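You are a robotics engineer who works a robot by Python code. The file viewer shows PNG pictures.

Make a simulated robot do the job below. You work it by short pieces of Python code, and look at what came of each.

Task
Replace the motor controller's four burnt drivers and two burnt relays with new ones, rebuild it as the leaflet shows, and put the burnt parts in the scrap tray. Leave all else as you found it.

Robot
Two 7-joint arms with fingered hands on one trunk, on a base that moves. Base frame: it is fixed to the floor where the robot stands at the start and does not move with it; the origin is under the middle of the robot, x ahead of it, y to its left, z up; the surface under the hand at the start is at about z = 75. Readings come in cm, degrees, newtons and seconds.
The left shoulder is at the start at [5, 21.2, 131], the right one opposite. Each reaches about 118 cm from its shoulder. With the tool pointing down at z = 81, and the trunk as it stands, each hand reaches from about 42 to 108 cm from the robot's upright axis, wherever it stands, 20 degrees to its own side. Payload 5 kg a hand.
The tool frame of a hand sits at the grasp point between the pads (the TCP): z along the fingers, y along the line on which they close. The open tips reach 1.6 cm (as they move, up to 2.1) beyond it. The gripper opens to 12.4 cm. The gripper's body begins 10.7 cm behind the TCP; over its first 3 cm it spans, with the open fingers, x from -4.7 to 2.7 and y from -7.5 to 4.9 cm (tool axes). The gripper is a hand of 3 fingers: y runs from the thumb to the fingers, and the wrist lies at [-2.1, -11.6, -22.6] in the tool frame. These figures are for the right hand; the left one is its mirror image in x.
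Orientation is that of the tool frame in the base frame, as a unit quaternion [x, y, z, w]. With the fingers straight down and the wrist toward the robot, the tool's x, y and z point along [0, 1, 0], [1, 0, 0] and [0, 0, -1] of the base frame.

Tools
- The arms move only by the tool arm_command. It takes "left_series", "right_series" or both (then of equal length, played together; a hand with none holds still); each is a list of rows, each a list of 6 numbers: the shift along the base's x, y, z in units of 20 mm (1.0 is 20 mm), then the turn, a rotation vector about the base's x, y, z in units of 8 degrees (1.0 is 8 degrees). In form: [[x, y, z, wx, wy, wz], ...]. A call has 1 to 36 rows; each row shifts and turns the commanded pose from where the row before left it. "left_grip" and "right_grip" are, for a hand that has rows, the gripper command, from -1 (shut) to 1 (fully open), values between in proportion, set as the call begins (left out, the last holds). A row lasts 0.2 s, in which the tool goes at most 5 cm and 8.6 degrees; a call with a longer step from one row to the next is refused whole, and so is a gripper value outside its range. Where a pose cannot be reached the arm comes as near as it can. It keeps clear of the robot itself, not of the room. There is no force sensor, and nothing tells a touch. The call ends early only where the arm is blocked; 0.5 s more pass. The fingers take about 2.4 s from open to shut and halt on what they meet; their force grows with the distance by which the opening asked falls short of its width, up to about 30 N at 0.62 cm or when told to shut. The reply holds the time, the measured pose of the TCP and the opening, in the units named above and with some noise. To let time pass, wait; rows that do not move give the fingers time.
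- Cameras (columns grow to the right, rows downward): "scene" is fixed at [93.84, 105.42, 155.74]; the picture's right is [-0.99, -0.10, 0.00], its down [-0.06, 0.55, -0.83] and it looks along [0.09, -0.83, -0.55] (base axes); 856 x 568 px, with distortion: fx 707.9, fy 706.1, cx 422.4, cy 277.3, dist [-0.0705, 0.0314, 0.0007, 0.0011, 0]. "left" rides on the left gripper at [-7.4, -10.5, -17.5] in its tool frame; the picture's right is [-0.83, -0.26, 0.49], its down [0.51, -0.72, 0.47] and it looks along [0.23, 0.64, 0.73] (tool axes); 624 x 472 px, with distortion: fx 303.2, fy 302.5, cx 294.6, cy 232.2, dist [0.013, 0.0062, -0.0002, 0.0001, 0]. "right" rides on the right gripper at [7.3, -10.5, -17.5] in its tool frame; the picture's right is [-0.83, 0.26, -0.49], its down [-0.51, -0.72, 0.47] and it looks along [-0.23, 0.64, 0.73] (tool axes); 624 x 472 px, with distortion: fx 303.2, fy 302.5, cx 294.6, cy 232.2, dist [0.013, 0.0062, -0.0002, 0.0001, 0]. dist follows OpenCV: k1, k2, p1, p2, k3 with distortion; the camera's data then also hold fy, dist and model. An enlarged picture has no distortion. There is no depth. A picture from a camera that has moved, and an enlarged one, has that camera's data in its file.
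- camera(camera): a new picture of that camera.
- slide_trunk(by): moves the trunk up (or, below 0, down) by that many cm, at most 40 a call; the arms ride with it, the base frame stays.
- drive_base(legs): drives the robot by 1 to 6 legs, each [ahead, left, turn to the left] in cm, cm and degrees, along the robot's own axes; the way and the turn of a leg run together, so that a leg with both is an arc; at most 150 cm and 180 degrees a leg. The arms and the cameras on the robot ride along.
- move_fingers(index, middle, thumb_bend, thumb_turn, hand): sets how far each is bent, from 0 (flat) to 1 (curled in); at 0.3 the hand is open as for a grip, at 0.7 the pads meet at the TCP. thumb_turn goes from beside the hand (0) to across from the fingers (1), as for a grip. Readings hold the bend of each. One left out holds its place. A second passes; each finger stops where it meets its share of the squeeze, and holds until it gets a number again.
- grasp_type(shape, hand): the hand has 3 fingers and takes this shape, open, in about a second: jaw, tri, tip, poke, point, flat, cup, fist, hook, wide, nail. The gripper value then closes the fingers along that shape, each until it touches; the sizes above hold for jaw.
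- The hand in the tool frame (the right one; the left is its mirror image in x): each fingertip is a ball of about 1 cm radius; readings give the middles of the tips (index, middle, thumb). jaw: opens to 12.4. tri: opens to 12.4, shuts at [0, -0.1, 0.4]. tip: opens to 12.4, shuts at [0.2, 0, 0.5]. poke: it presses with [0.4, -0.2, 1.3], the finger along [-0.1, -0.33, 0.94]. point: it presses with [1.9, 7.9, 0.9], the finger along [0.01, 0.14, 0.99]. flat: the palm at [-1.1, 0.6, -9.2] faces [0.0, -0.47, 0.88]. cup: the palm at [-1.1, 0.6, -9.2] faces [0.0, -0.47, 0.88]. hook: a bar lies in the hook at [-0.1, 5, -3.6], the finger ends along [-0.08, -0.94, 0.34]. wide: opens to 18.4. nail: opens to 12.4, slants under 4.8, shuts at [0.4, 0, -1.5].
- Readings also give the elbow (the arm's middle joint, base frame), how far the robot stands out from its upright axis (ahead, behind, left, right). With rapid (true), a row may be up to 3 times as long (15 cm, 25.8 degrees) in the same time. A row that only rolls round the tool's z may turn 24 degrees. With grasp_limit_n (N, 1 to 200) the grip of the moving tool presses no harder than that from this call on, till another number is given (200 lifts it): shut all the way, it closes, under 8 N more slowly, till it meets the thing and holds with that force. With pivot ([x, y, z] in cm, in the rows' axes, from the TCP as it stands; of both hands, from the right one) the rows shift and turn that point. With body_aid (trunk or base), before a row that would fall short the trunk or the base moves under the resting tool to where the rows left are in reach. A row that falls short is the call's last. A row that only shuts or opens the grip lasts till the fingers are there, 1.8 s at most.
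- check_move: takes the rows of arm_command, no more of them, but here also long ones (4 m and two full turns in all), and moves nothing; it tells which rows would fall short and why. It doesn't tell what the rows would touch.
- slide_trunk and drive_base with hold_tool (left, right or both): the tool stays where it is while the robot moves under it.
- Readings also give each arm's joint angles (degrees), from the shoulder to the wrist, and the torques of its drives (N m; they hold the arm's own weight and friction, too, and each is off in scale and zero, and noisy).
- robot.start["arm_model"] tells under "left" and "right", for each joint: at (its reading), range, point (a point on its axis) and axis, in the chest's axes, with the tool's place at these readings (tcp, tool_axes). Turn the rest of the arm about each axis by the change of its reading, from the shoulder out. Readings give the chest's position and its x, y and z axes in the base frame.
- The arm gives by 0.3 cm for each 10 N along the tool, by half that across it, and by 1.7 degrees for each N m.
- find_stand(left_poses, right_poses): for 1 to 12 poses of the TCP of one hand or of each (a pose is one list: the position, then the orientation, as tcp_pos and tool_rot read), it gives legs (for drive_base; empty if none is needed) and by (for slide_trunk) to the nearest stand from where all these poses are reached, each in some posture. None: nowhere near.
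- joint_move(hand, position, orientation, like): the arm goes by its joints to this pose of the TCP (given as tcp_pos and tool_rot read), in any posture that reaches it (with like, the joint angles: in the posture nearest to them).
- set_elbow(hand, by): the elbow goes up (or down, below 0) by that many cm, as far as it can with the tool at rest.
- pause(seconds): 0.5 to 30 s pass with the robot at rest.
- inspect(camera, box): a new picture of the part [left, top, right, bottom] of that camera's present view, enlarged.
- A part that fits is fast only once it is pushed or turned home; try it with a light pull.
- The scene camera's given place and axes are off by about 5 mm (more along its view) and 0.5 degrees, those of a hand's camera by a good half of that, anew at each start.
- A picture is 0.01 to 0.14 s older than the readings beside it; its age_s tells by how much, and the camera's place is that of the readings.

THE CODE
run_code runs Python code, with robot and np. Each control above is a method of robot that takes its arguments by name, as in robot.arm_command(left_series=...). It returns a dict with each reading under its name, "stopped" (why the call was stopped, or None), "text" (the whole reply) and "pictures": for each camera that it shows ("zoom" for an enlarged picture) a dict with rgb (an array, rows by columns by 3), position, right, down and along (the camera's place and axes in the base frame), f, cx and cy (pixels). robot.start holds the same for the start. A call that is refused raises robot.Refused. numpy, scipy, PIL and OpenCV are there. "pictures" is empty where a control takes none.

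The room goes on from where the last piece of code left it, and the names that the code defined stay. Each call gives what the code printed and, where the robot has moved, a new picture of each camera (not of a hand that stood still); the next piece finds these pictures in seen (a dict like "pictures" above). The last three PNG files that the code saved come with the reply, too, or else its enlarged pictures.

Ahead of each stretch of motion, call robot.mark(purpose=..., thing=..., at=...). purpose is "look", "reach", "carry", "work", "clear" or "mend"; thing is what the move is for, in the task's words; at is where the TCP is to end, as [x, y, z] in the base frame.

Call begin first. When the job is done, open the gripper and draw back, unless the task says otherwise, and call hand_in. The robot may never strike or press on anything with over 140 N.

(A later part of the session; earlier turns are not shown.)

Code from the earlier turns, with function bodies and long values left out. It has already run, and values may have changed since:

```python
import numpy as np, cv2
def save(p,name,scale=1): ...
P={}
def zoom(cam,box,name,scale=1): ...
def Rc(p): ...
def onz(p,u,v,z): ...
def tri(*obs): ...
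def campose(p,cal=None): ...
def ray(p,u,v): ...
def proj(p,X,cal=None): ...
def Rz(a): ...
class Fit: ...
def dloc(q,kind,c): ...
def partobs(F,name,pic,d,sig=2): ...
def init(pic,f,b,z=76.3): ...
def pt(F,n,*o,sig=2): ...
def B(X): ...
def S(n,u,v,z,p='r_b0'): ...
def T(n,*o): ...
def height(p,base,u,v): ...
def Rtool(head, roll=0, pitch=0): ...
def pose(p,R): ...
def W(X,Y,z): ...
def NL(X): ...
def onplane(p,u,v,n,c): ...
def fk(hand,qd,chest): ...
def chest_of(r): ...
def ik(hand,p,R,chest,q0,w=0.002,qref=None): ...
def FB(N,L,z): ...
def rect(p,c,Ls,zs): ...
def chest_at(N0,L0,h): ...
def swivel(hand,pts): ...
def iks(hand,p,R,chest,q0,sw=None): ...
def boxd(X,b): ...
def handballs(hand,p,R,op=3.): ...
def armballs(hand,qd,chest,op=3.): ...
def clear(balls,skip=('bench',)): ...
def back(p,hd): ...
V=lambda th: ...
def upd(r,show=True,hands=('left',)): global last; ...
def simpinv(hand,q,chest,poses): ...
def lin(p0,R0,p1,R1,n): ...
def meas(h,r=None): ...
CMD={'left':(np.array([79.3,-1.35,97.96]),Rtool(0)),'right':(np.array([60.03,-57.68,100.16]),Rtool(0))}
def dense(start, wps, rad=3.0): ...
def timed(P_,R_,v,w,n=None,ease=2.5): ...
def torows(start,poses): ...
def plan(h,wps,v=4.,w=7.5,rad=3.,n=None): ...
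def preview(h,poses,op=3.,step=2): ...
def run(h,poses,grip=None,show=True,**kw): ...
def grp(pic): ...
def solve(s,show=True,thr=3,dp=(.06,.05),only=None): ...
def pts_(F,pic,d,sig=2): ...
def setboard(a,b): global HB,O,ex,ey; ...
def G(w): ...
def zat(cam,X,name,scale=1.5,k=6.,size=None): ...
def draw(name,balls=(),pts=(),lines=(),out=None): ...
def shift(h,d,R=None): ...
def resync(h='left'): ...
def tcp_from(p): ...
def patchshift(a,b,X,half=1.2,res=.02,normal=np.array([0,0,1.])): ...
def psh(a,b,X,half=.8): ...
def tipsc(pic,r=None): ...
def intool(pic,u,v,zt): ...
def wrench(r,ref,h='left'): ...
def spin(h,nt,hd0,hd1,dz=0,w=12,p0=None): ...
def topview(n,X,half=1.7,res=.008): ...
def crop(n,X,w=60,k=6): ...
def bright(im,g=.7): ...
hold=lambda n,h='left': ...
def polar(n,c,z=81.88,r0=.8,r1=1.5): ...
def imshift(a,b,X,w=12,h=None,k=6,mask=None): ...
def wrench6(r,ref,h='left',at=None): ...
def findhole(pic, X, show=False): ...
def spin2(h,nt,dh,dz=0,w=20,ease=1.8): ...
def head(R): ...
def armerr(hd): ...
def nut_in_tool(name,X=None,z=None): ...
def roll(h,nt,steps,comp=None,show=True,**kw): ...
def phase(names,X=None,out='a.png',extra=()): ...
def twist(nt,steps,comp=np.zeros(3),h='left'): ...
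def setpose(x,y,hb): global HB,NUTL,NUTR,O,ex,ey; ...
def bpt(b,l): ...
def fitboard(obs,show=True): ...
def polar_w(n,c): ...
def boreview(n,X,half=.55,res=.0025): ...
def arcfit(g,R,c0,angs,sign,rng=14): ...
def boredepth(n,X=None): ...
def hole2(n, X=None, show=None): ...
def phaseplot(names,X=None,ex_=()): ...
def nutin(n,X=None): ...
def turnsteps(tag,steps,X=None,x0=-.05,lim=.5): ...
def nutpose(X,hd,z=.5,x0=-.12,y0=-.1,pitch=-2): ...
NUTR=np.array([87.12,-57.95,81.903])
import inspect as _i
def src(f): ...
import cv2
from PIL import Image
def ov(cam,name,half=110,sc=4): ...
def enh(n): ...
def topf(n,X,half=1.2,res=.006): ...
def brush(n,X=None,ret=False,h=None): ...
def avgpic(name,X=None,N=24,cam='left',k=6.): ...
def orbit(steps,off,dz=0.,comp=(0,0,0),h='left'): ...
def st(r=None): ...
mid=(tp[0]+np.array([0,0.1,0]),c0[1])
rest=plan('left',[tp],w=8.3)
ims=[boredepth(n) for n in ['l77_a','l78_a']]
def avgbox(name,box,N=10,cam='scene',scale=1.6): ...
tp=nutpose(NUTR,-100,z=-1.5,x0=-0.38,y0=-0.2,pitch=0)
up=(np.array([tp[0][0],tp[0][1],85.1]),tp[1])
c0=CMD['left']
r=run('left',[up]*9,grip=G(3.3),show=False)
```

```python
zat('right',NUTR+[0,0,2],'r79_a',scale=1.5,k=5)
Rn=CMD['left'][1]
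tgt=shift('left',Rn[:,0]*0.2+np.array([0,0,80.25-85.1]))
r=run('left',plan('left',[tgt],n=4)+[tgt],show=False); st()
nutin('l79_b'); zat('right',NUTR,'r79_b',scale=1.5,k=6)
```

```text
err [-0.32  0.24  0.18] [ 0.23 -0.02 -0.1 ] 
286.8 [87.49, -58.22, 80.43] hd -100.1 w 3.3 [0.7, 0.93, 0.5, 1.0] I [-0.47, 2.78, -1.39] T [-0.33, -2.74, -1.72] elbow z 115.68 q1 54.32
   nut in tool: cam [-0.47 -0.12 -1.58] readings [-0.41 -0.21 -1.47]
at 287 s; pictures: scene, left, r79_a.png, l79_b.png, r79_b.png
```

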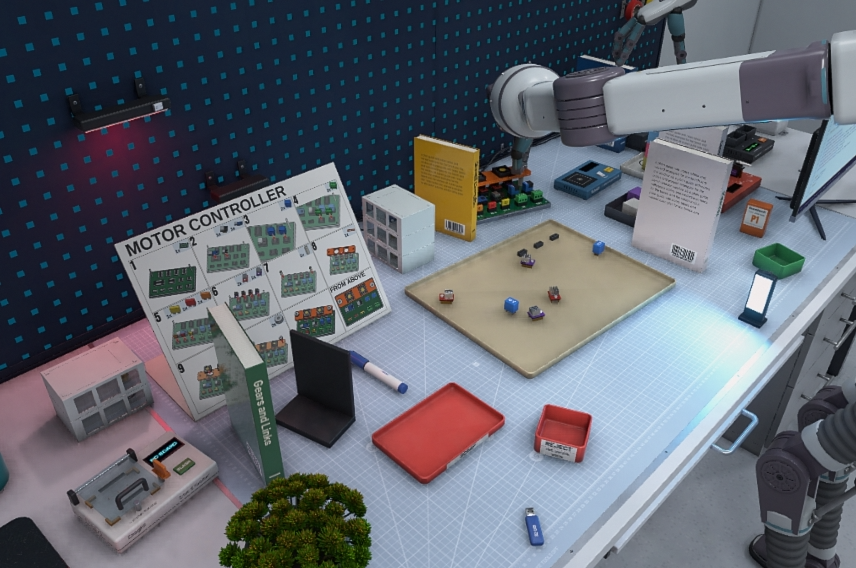

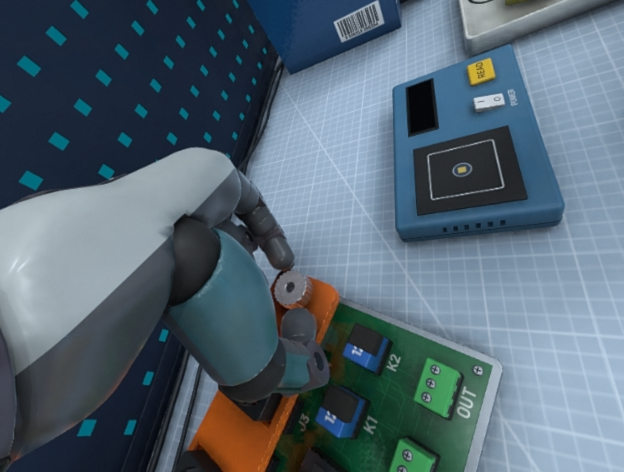

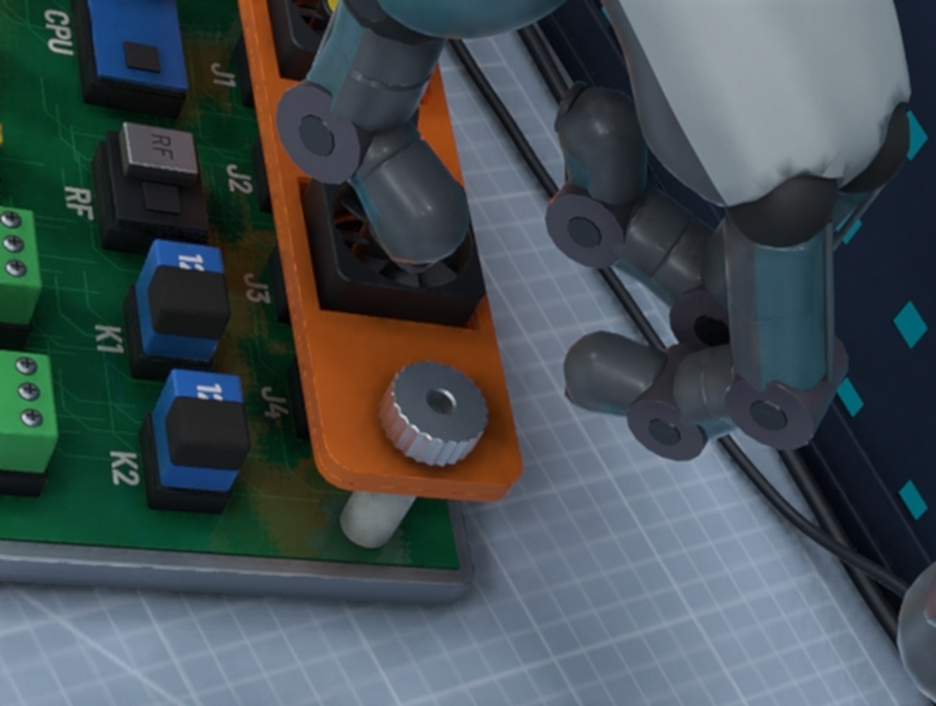

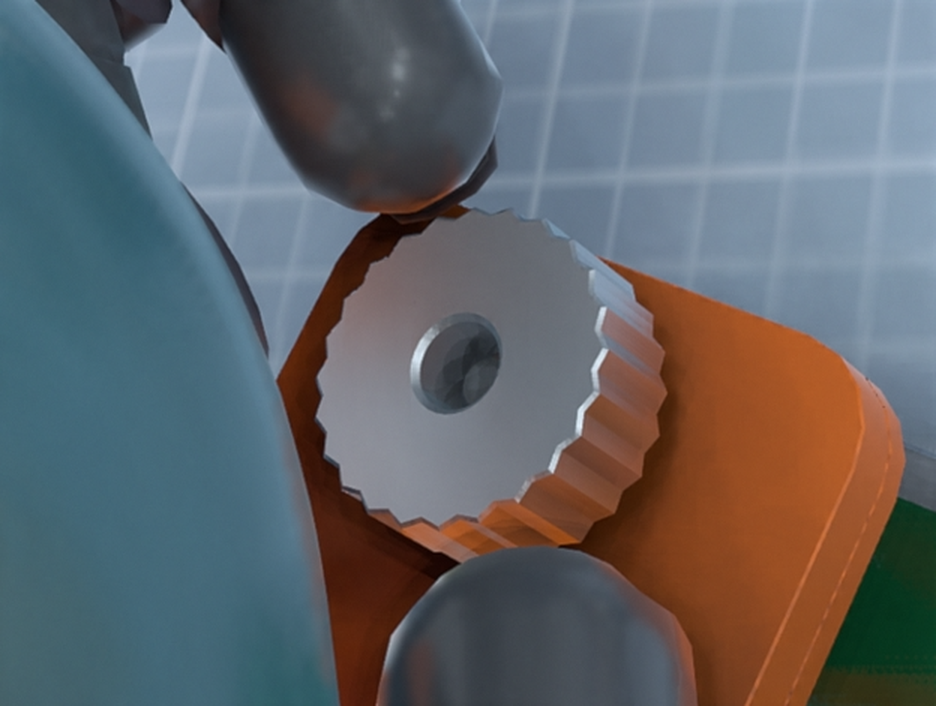

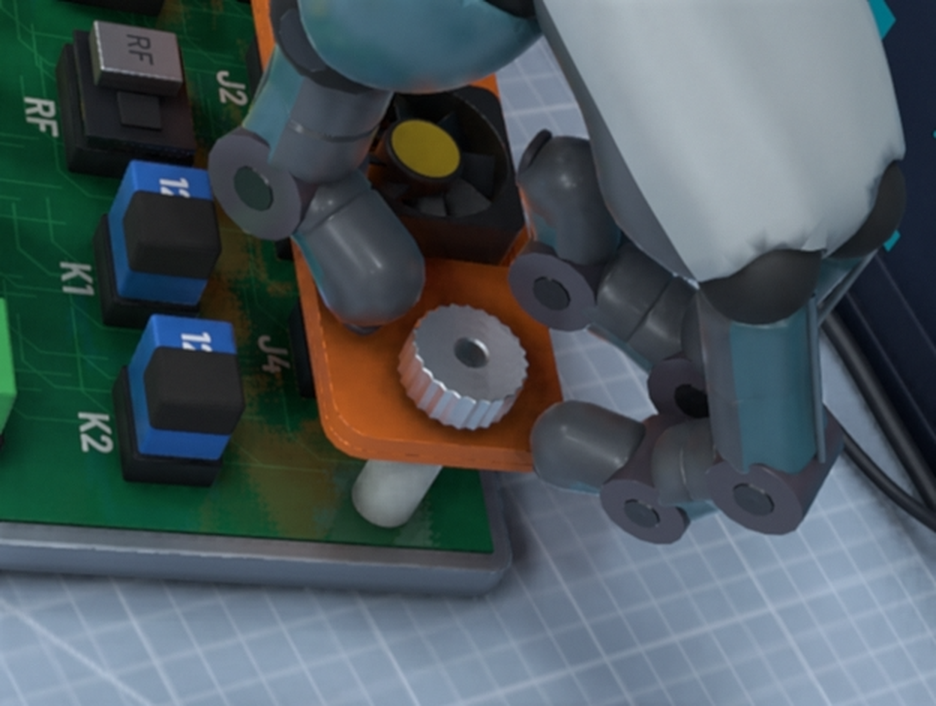

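```python
ref=last
robot.mark(purpose='work',thing='right thumb nut',at=[87.45,-58.2,81.5])
Rn=CMD['left'][1]
r=run('left',[shift('left',-Rn[:,0]*0.04+np.array([0,0,-0.12]))]*9,grip=-1,grasp_limit_n=16,show=False); st()
nutin('l79_c'); zat('right',NUTR,'r79_c',scale=1.5,k=6); print(wrench(last,ref)[0]); phaseplot(['l79_b','l79_c'])
```

```text
err [-0.43  0.08  0.11] [ 0.11 -0.01 -0.1 ] 
289.0 [87.34, -58.37, 80.24] hd -100.1 w 1.07 [0.74, 0.98, 0.5, 1.0] I [-0.59, 1.31, -1.34] T [-0.23, -1.91, -1.8] elbow z 115.99 q1 52.54
   nut in tool: cam [-0.19 -0.21 -1.61] readings [-0.29 -0.38 -1.66]
[ 2.714  2.195 -1.793]
at 289 s; pictures: scene, left, l79_c.png, r79_c.png, a.png
```

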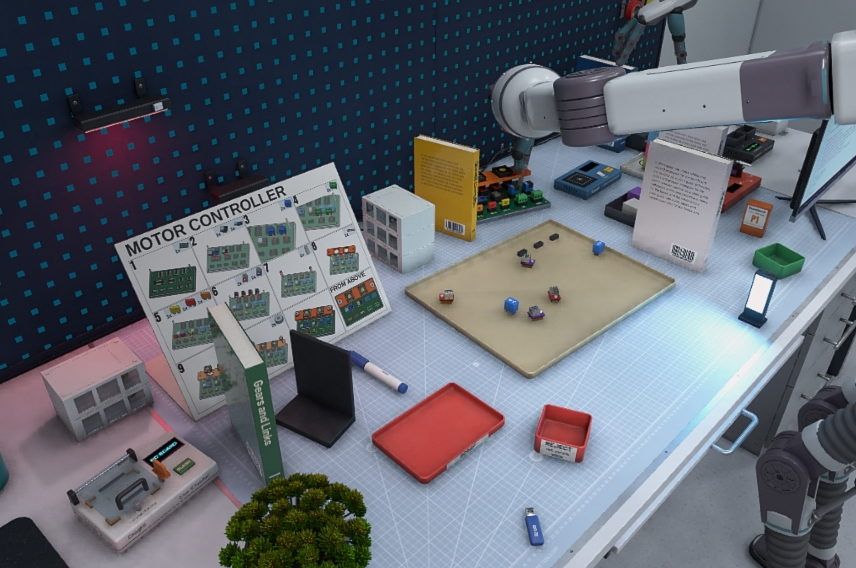

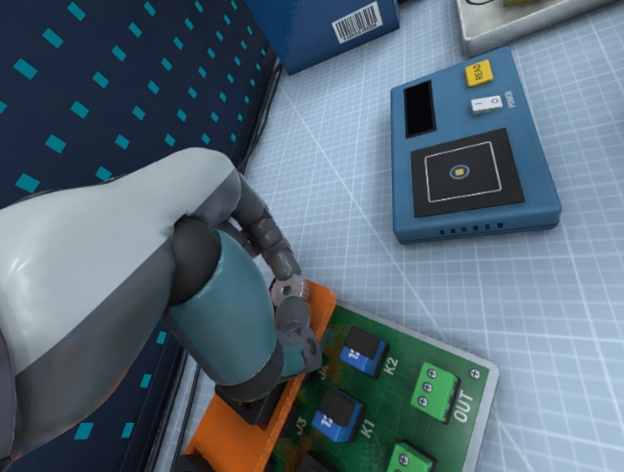

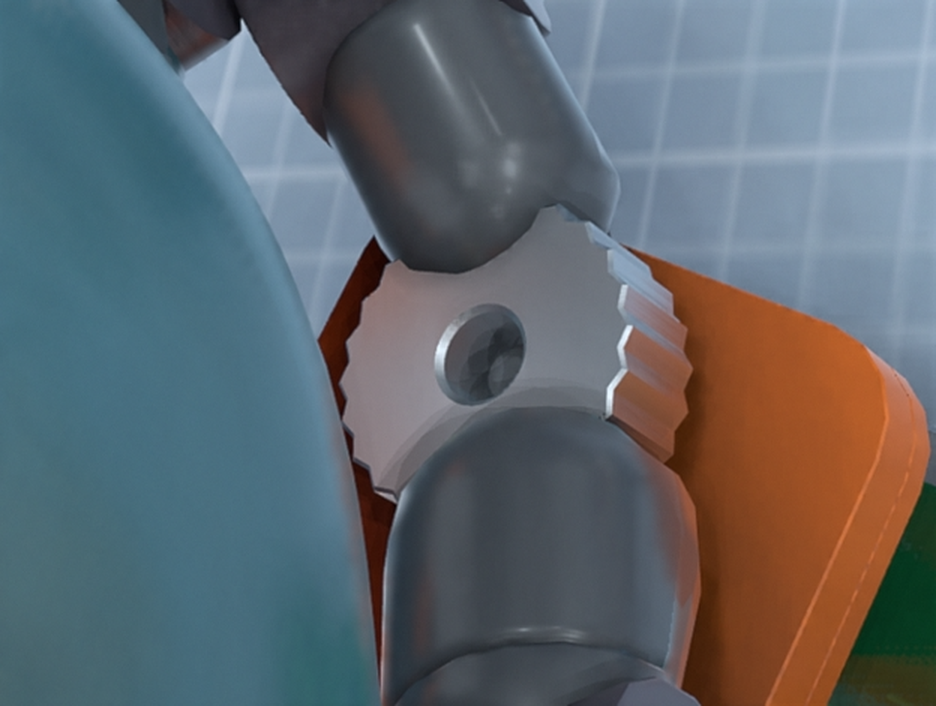

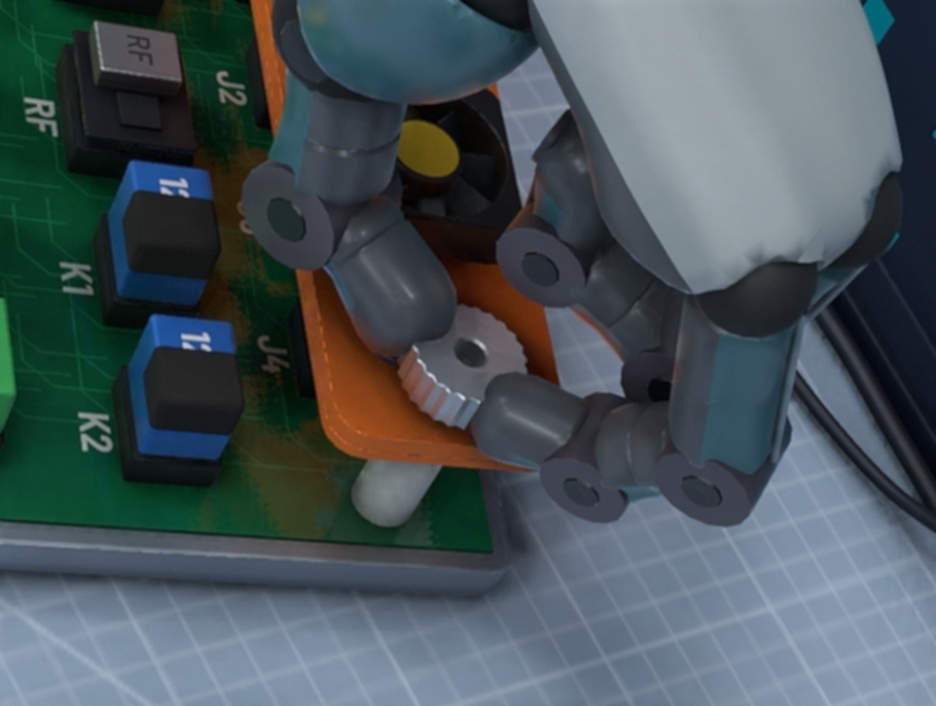

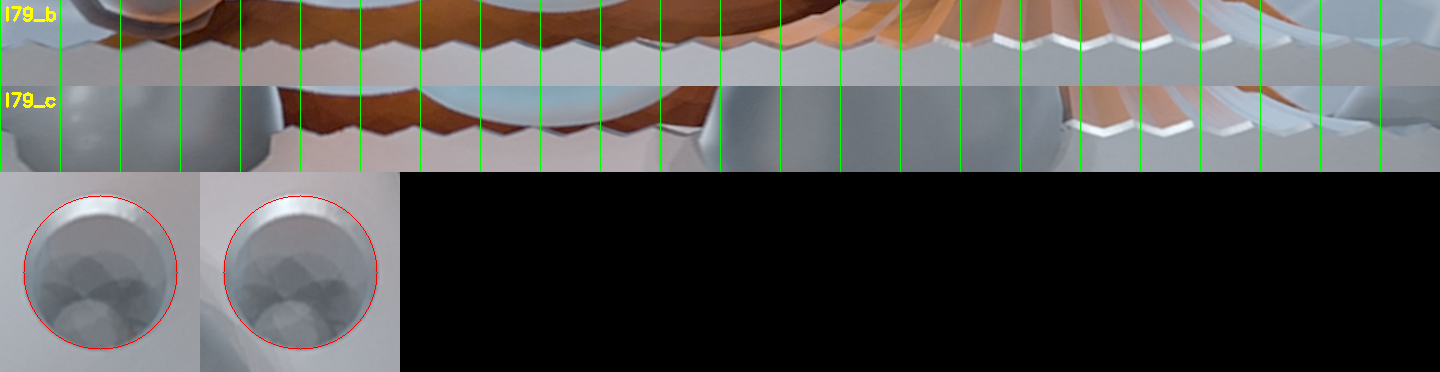

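```python
def pshift(n0,n1,X,half=28):
    a=dict(P[n0],scale=1); c=np.array(proj(a,np.array([X])))[0].astype(int)
    b=dict(P[n1],scale=1); off=np.array([b['cx']-a['cx'],b['cy']-a['cy']])
    A=cv2.cvtColor(a['rgb'],cv2.COLOR_RGB2GRAY).astype(np.float32); Bm=cv2.cvtColor(b['rgb'],cv2.COLOR_RGB2GRAY).astype(np.float32)
    t=A[c[1]-half:c[1]+half,c[0]-half:c[0]+half]; m=cv2.matchTemplate(Bm,t,cv2.TM_CCOEFF_NORMED); y,x=np.unravel_index(m.argmax(),m.shape)
    dx=.5*(m[y,x-1]-m[y,x+1])/(m[y,x-1]-2*m[y,x]+m[y,x+1]); dy=.5*(m[y-1,x]-m[y+1,x])/(m[y-1,x]-2*m[y,x]+m[y+1,x])
    return np.round(np.array([x+dx+half-c[0],y+dy+half-c[1]])-off,2)
pa=dict(P['r79_c'],scale=1)
XK=onz(pa,(185/1.5,470/1.5),77.0); XM=onz(pa,(620/1.5,640/1.5),75.0)
print(XK,XM,np.array(proj(pa,np.array([XK+[0,0,.1]])))-np.array(proj(pa,np.array([XK]))))
for i,dz in enumerate([0.6,0.25,0.2]):
    r=run('left',[shift('left',[0.0,0,dz/2]),shift('left',[0.0,0,dz])] if dz>.3 else [shift('left',[0,0,dz])],show=False); st()
    zat('right',NUTR,'r80_%d'%i,scale=1.5,k=6); nutin('l80_%d'%i); boredepth('l80_%d'%i)
    d=pshift('r79_c','r80_%d'%i,XK)-pshift('r79_c','r80_%d'%i,XM)
    print('   F',wrench(last,ref)[0],'board px',d)
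    if np.hypot(*d)>1.5 or last['left_tcp_pos'][2]>CMD['left'][0][2]-0.1 and i>0: break
```

```text
Traceback (most recent call last):
  File "code141", line 9, in <module>
    XK=onz(pa,(185/1.5,470/1.5),77.0); XM=onz(pa,(620/1.5,640/1.5),75.0)
TypeError: onz() missing 1 required positional argument: 'z'
at 289 s; pictures: none, as the robot has not moved
```

```python
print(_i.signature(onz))
XK=np.array(onz(pa,185/1.5,470/1.5,77.0)); XM=np.array(onz(pa,620/1.5,640/1.5,75.0))
print(XK,XM,np.array(proj(pa,np.array([XK+[0,0,.1]])))-np.array(proj(pa,np.array([XK]))))
print(pshift('r79_b','r79_c',XK),pshift('r79_b','r79_c',XM))
for i,dz in enumerate([0.6,0.25,0.2]):
    r=run('left',[shift('left',[0.0,0,dz/2]),shift('left',[0.0,0,dz])] if dz>.3 else [shift('left',[0,0,dz])],show=False); st()
    zat('right',NUTR,'r80_%d'%i,scale=1.5,k=6); nutin('l80_%d'%i); boredepth('l80_%d'%i)
    d=pshift('r79_c','r80_%d'%i,XK)-pshift('r79_c','r80_%d'%i,XM)
    print('   F',wrench(last,ref)[0],'board px',d)
    if np.hypot(*d)>1.5 or (last['left_tcp_pos'][2]>CMD['left'][0][2]-0.1 and i>0): break
```

```text
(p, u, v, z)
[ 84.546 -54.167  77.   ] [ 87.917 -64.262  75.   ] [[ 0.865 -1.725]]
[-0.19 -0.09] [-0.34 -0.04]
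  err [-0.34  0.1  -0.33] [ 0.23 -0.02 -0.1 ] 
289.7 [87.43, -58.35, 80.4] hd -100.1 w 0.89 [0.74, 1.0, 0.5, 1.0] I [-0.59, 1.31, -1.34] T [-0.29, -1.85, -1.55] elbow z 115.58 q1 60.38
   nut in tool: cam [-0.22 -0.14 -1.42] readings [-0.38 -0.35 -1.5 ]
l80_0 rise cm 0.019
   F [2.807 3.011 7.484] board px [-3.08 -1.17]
at 290 s; pictures: scene, r80_0.png, l80_0.png
```

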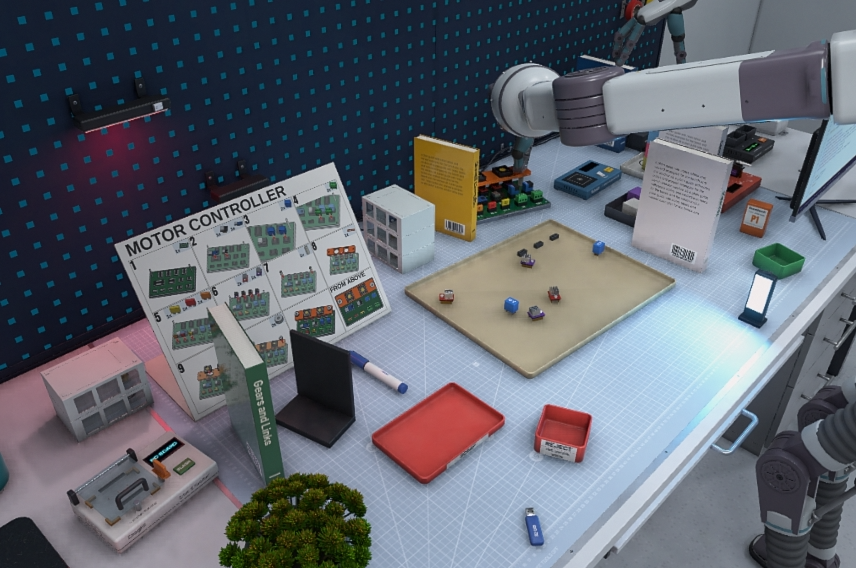

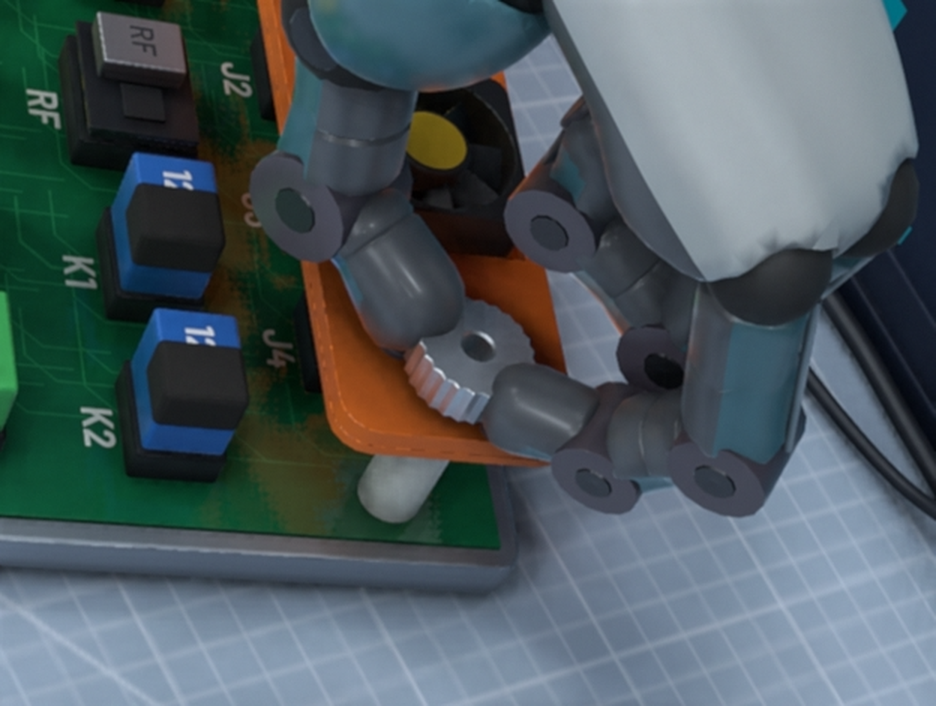

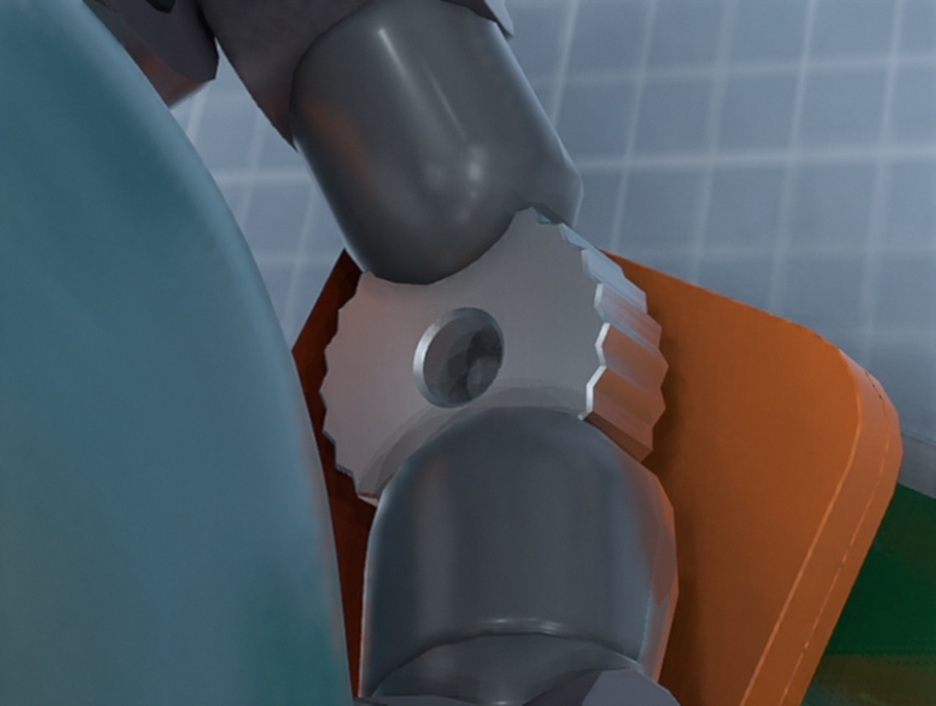

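```python
def pshift2(n0,n1,c,half=28,rng=14):
    A=cv2.cvtColor(P[n0]['rgb'],cv2.COLOR_RGB2GRAY).astype(np.float32); Bm=cv2.cvtColor(P[n1]['rgb'],cv2.COLOR_RGB2GRAY).astype(np.float32)
    c=np.array(c).astype(int); t=A[c[1]-half:c[1]+half,c[0]-half:c[0]+half]; Bs=Bm[c[1]-half-rng:c[1]+half+rng,c[0]-half-rng:c[0]+half+rng]
    m=cv2.matchTemplate(Bs,t,cv2.TM_CCOEFF_NORMED); y,x=np.unravel_index(m[1:-1,1:-1].argmax(),(m.shape[0]-2,m.shape[1]-2)); y+=1;x+=1
    dx=.5*(m[y,x-1]-m[y,x+1])/(m[y,x-1]-2*m[y,x]+m[y,x+1]); dy=.5*(m[y-1,x]-m[y+1,x])/(m[y-1,x]-2*m[y,x]+m[y+1,x])
    return np.round(np.array([x+dx-rng,y+dy-rng]),2)
PT={'K2':(120,300),'K1':(110,130),'corner':(318,372),'spacer':(255,335),'platecorner':(225,290),'mat1':(420,425),'mat2':(200,428),'mat3':(520,400),'nut':(300,262)}
def shifts(n0,n1): print({k:pshift2(n0,n1,c,half=20 if k=='nut' else 28).tolist() for k,c in PT.items()})
shifts('r79_c','r80_0'); shifts('r79_b','r79_c')
```

```text
{'K2': [2.54, -2.98], 'K1': [2.47, -5.15], 'corner': [5.23, -2.36], 'spacer': [4.28, -2.57], 'platecorner': [4.13, -3.22], 'mat1': [6.06, -1.88], 'mat2': [3.5, -1.62], 'mat3': [7.36, -2.35], 'nut': [5.7, -2.81]}
{'K2': [-0.05, -0.08], 'K1': [-0.2, 0.05], 'corner': [-0.55, -0.08], 'spacer': [-0.22, -0.17], 'platecorner': [-0.01, -0.1], 'mat1': [-0.34, -0.06], 'mat2': [-0.15, -0.15], 'mat3': [-0.45, 0.14], 'nut': [-5.04, -4.84]}
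at 290 s; pictures: none, as the robot has not moved
```

```python
def lift(n0,n1):
    s={k:pshift2(n0,n1,c) for k,c in PT.items() if k!='nut'}
    ks=['mat1','mat2','mat3']; z=np.array([complex(*PT[k]) for k in ks]); d=np.array([complex(*s[k]) for k in ks])
    a=np.linalg.lstsq(np.c_[z,np.ones(3)],d,rcond=None)[0]
    return {k:np.round(complex(*s[k])-(a[0]*complex(*PT[k])+a[1]),1) for k in ['corner','spacer','K2']}
print(lift('r79_c','r80_0'))
for i,dz in [(1,0.25),(2,0.2)]:
    r=run('left',[shift('left',[-0.04,-0.04,dz])],show=False); st()
    zat('right',NUTR,'r80_%d'%i,scale=1.5,k=6); nutin('l80_%d'%i); boredepth('l80_%d'%i)
    d=lift('r79_c','r80_%d'%i)
    print('   F',wrench(last,ref)[0],'board px',d)
    if abs(d['corner'])>1.5 or last['left_tcp_pos'][2]>CMD['left'][0][2]-0.1: break
```

```text
{'corner': np.complex128(0.4+0.1j), 'spacer': np.complex128(0.2+0.2j), 'K2': np.complex128(0.2+0.1j)}
  err [-0.3   0.11 -0.53] [ 0.46 -0.04  0.02] 
290.1 [87.43, -58.38, 80.45] hd -100.0 w 0.84 [0.74, 1.0, 0.5, 1.0] I [-0.59, 1.31, -1.34] T [-0.29, -1.85, -1.55] elbow z 115.93 q1 62.93
   nut in tool: cam [-0.27 -0.22 -1.45] readings [-0.38 -0.38 -1.45]
l80_1 rise cm 0.011
   F [3.007 1.485 9.58 ] board px {'corner': np.complex128(0.3-0j), 'spacer': np.complex128(0.2j), 'K2': np.complex128(0.1-0j)}
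  err [-0.3   0.22 -0.72] [ 0.46 -0.04  0.02] 
290.5 [87.39, -58.31, 80.46] hd -100.0 w 0.8 [0.74, 1.0, 0.5, 1.0] I [-0.59, 1.31, -1.34] T [-0.29, -1.85, -1.55] elbow z 115.93 q1 64.55
   nut in tool: cam [-0.26 -0.2  -1.33] readings [-0.33 -0.32 -1.44]
l80_2 rise cm 0.011
   F [ 2.809  1.806 11.791] board px {'corner': np.complex128(0.3-0.1j), 'spacer': np.complex128(-0.1+0.1j), 'K2': np.complex128(-0.6+0j)}
at 290 s; pictures: scene, l80_1.png, r80_2.png, l80_2.png
```

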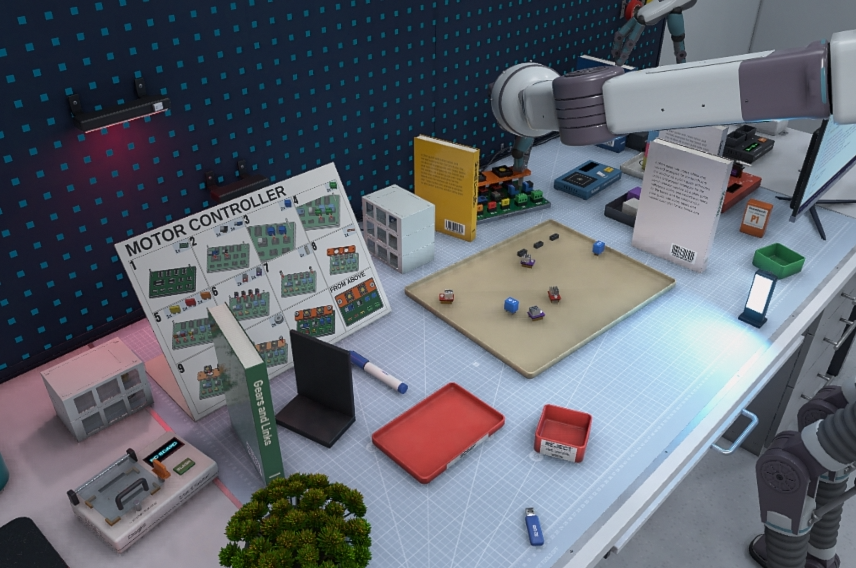

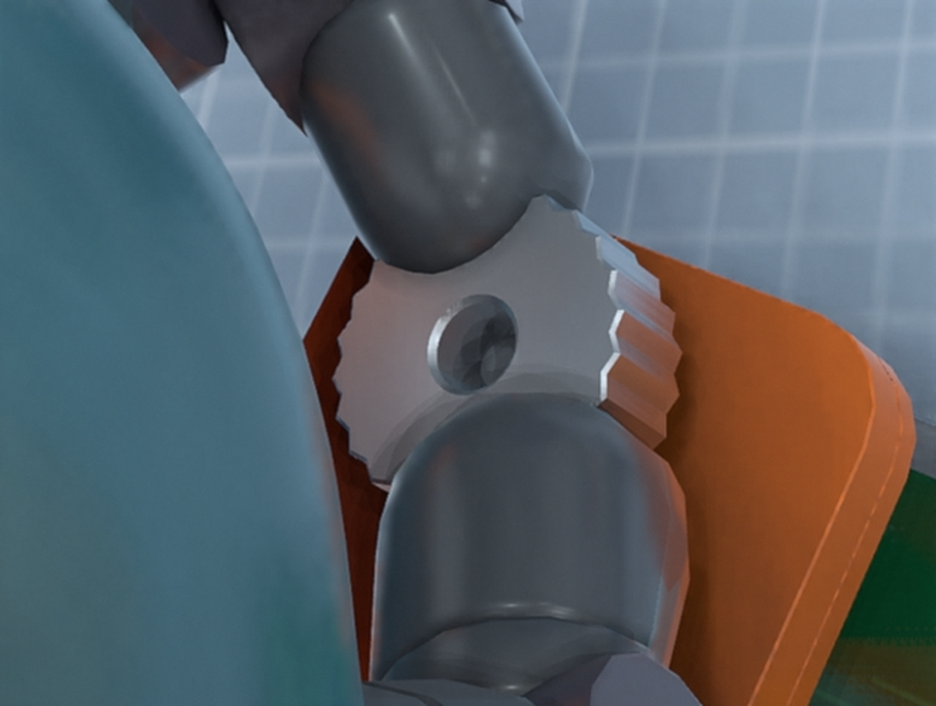

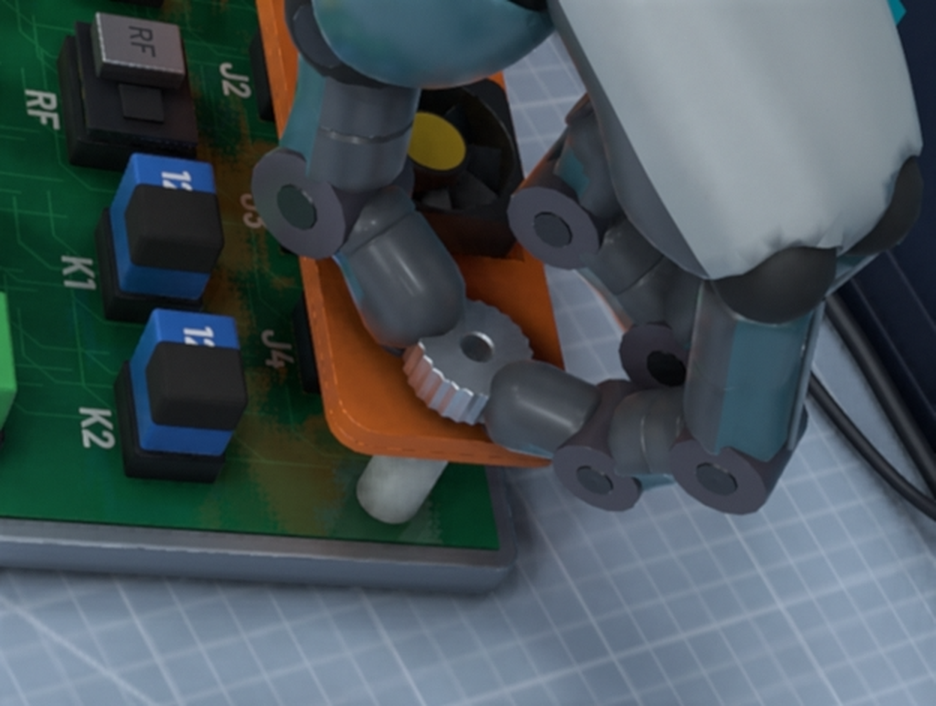

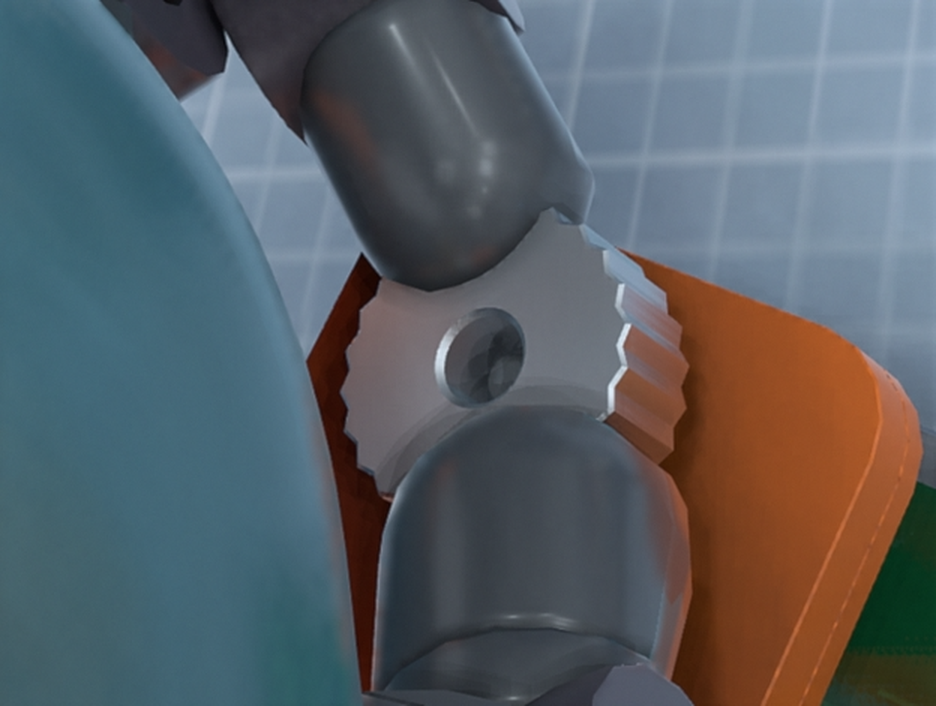

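```python
names=['l80_2']
for i in range(3):
    r=run('left',orbit([8],(-0.33,-0.25)),show=False); st()
    n='l81_%d'%i; nutin(n); boredepth(n); names.append(n)
    zat('right',NUTR,'r81_%d'%i,scale=1.5,k=6); d=lift('r79_c','r81_%d'%i)
    print('   F',wrench(last,ref)[0],'board px',d)
    e=np.array(last['left_tcp_pos'])-CMD['left'][0]
    if abs(d['corner'])>2.5 or e[2]>-0.2 or np.hypot(e[0]+.3,e[1]-.18)>.45: break
phaseplot(names)
```

```text
err [-0.22  0.13 -0.51] [-0.   -0.11 -0.29] 
291.0 [87.51, -58.36, 80.67] hd -92.3 w 0.72 [0.74, 1.0, 0.5, 1.0] I [-0.6, 1.29, -1.32] T [-0.06, -1.89, -1.61] elbow z 117.18 q1 65.92
   nut in tool: cam [-0.09 -0.11 -1.14] readings [-0.4  -0.39 -1.23]
l81_0 rise cm 0.016
   F [ 2.942  1.338 13.771] board px {'corner': np.complex128(2-1.6j), 'spacer': np.complex128(3.7-1.4j), 'K2': np.complex128(4.5-0.4j)}
at 291 s; pictures: scene, left, l81_0.png, r81_0.png, a.png
```

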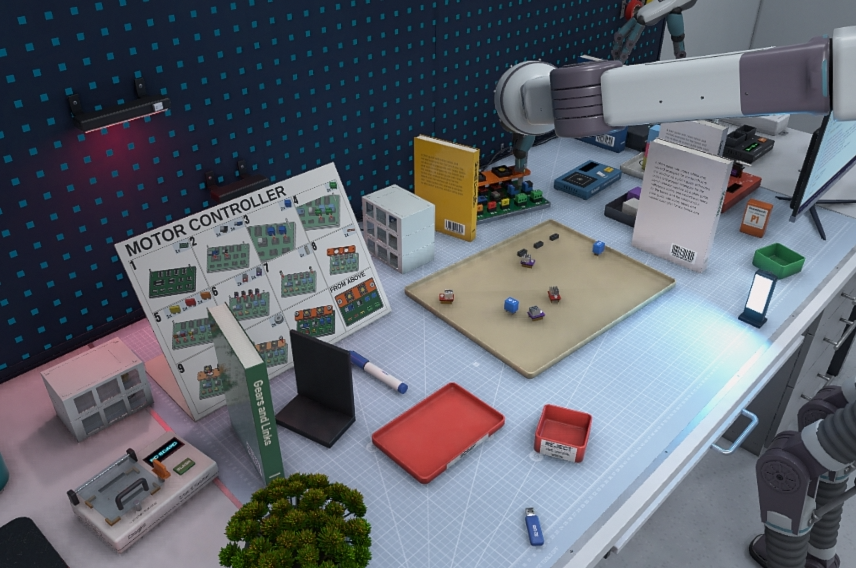

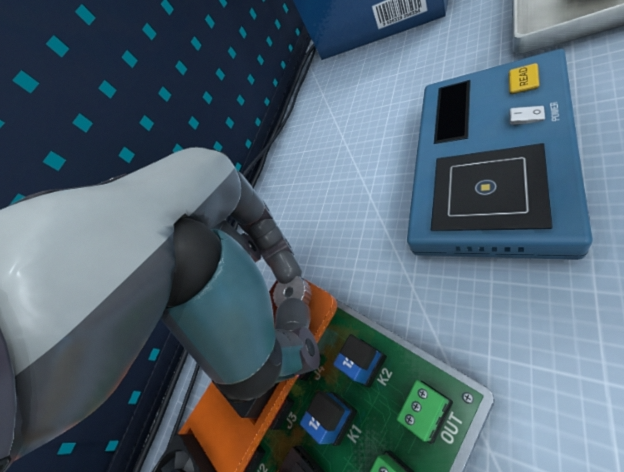

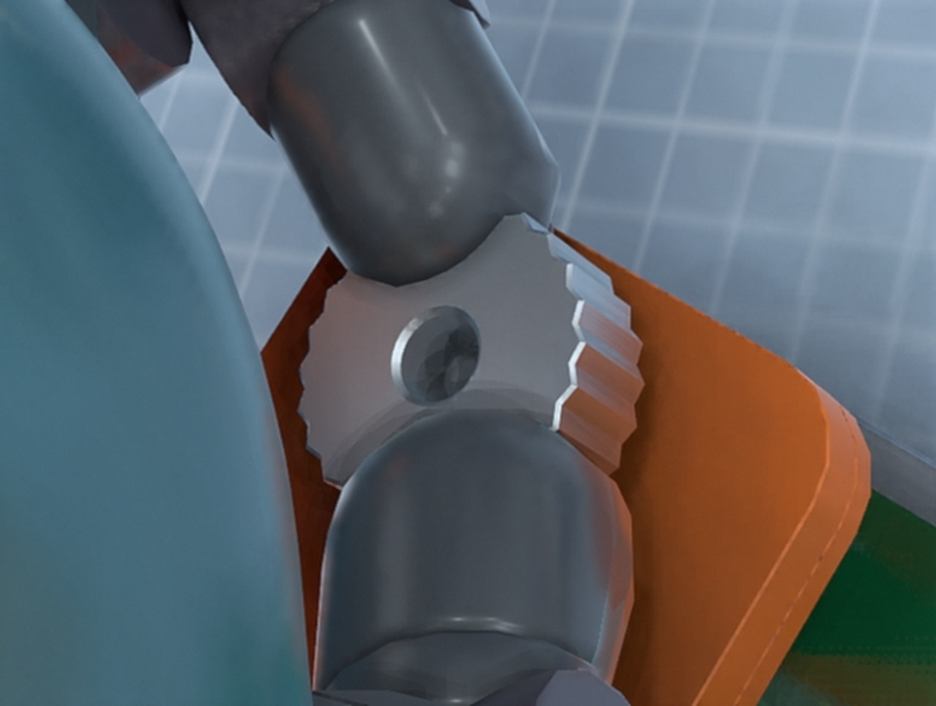

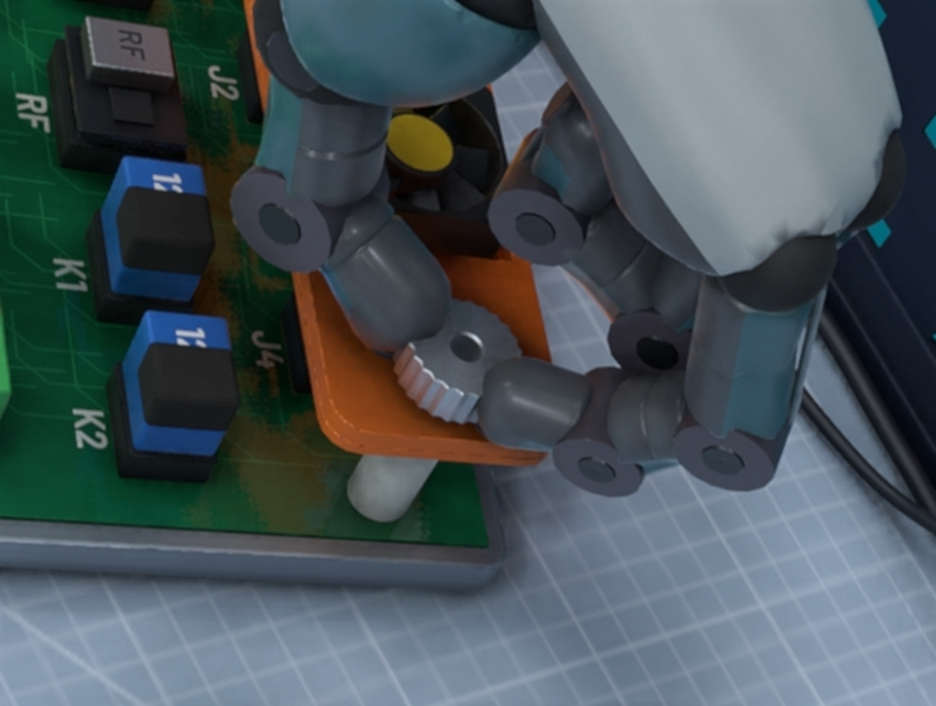

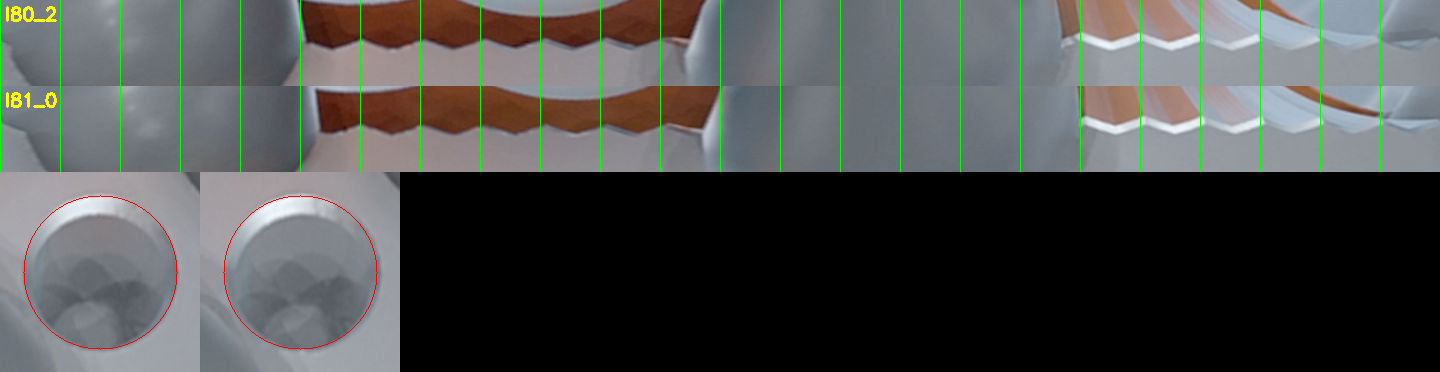

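```python
names=['l81_0']
for i in range(3):
    r=run('left',orbit([5,5],(-0.33,-0.25),dz=-0.45 if i==0 else 0),show=False); st()
    n='l82_%d'%i; nutin(n); boredepth(n); names.append(n)
    print('   F',wrench(last,ref)[0])
    e=np.array(last['left_tcp_pos'])-CMD['left'][0]
    if np.hypot(e[0]+.27,e[1]-.18)>.45: break
phaseplot(names)
```

```text
err [-0.15  0.05 -0.12] [ 0.01 -0.11 -0.32] 
291.9 [87.62, -58.38, 80.61] hd -82.3 w 0.75 [0.74, 1.0, 0.5, 1.0] I [-0.57, 1.2, -1.44] T [0.04, -1.97, -1.62] elbow z 118.89 q1 59.11
   nut in tool: cam [-0.14 -0.22 -1.38] readings [-0.44 -0.49 -1.29]
l82_0 rise cm 0.008
   F [ 3.069 -0.238  5.832]
  err [-0.27 -0.13 -0.21] [-0.04  0.23 -0.28] 
292.7 [87.53, -58.49, 80.52] hd -72.3 w 0.79 [0.74, 1.0, 0.5, 1.0] I [-0.57, 1.2, -1.44] T [-0.04, -1.91, -1.57] elbow z 119.82 q1 62.29
   nut in tool: cam [ 0.08 -0.15 -1.29] readings [-0.23 -0.64 -1.38]
l82_1 rise cm 0.021
   F [ 7.872 -1.78   6.405]
  err [-0.37 -0.1  -0.14] [-0.44 -0.11 -0.34] 
293.6 [87.44, -58.39, 80.59] hd -62.3 w 0.76 [0.74, 1.0, 0.5, 1.0] I [-0.63, 1.24, -1.35] T [-0.42, -1.9, -1.65] elbow z 120.18 q1 60.59
   nut in tool: cam [ 0.2  -0.16 -1.36] readings [-0.08 -0.53 -1.32]
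l82_2 rise cm 0.013
   F [8.436 0.945 5.46 ]
at 294 s; pictures: scene, left, l82_1.png, l82_2.png, a.png
```

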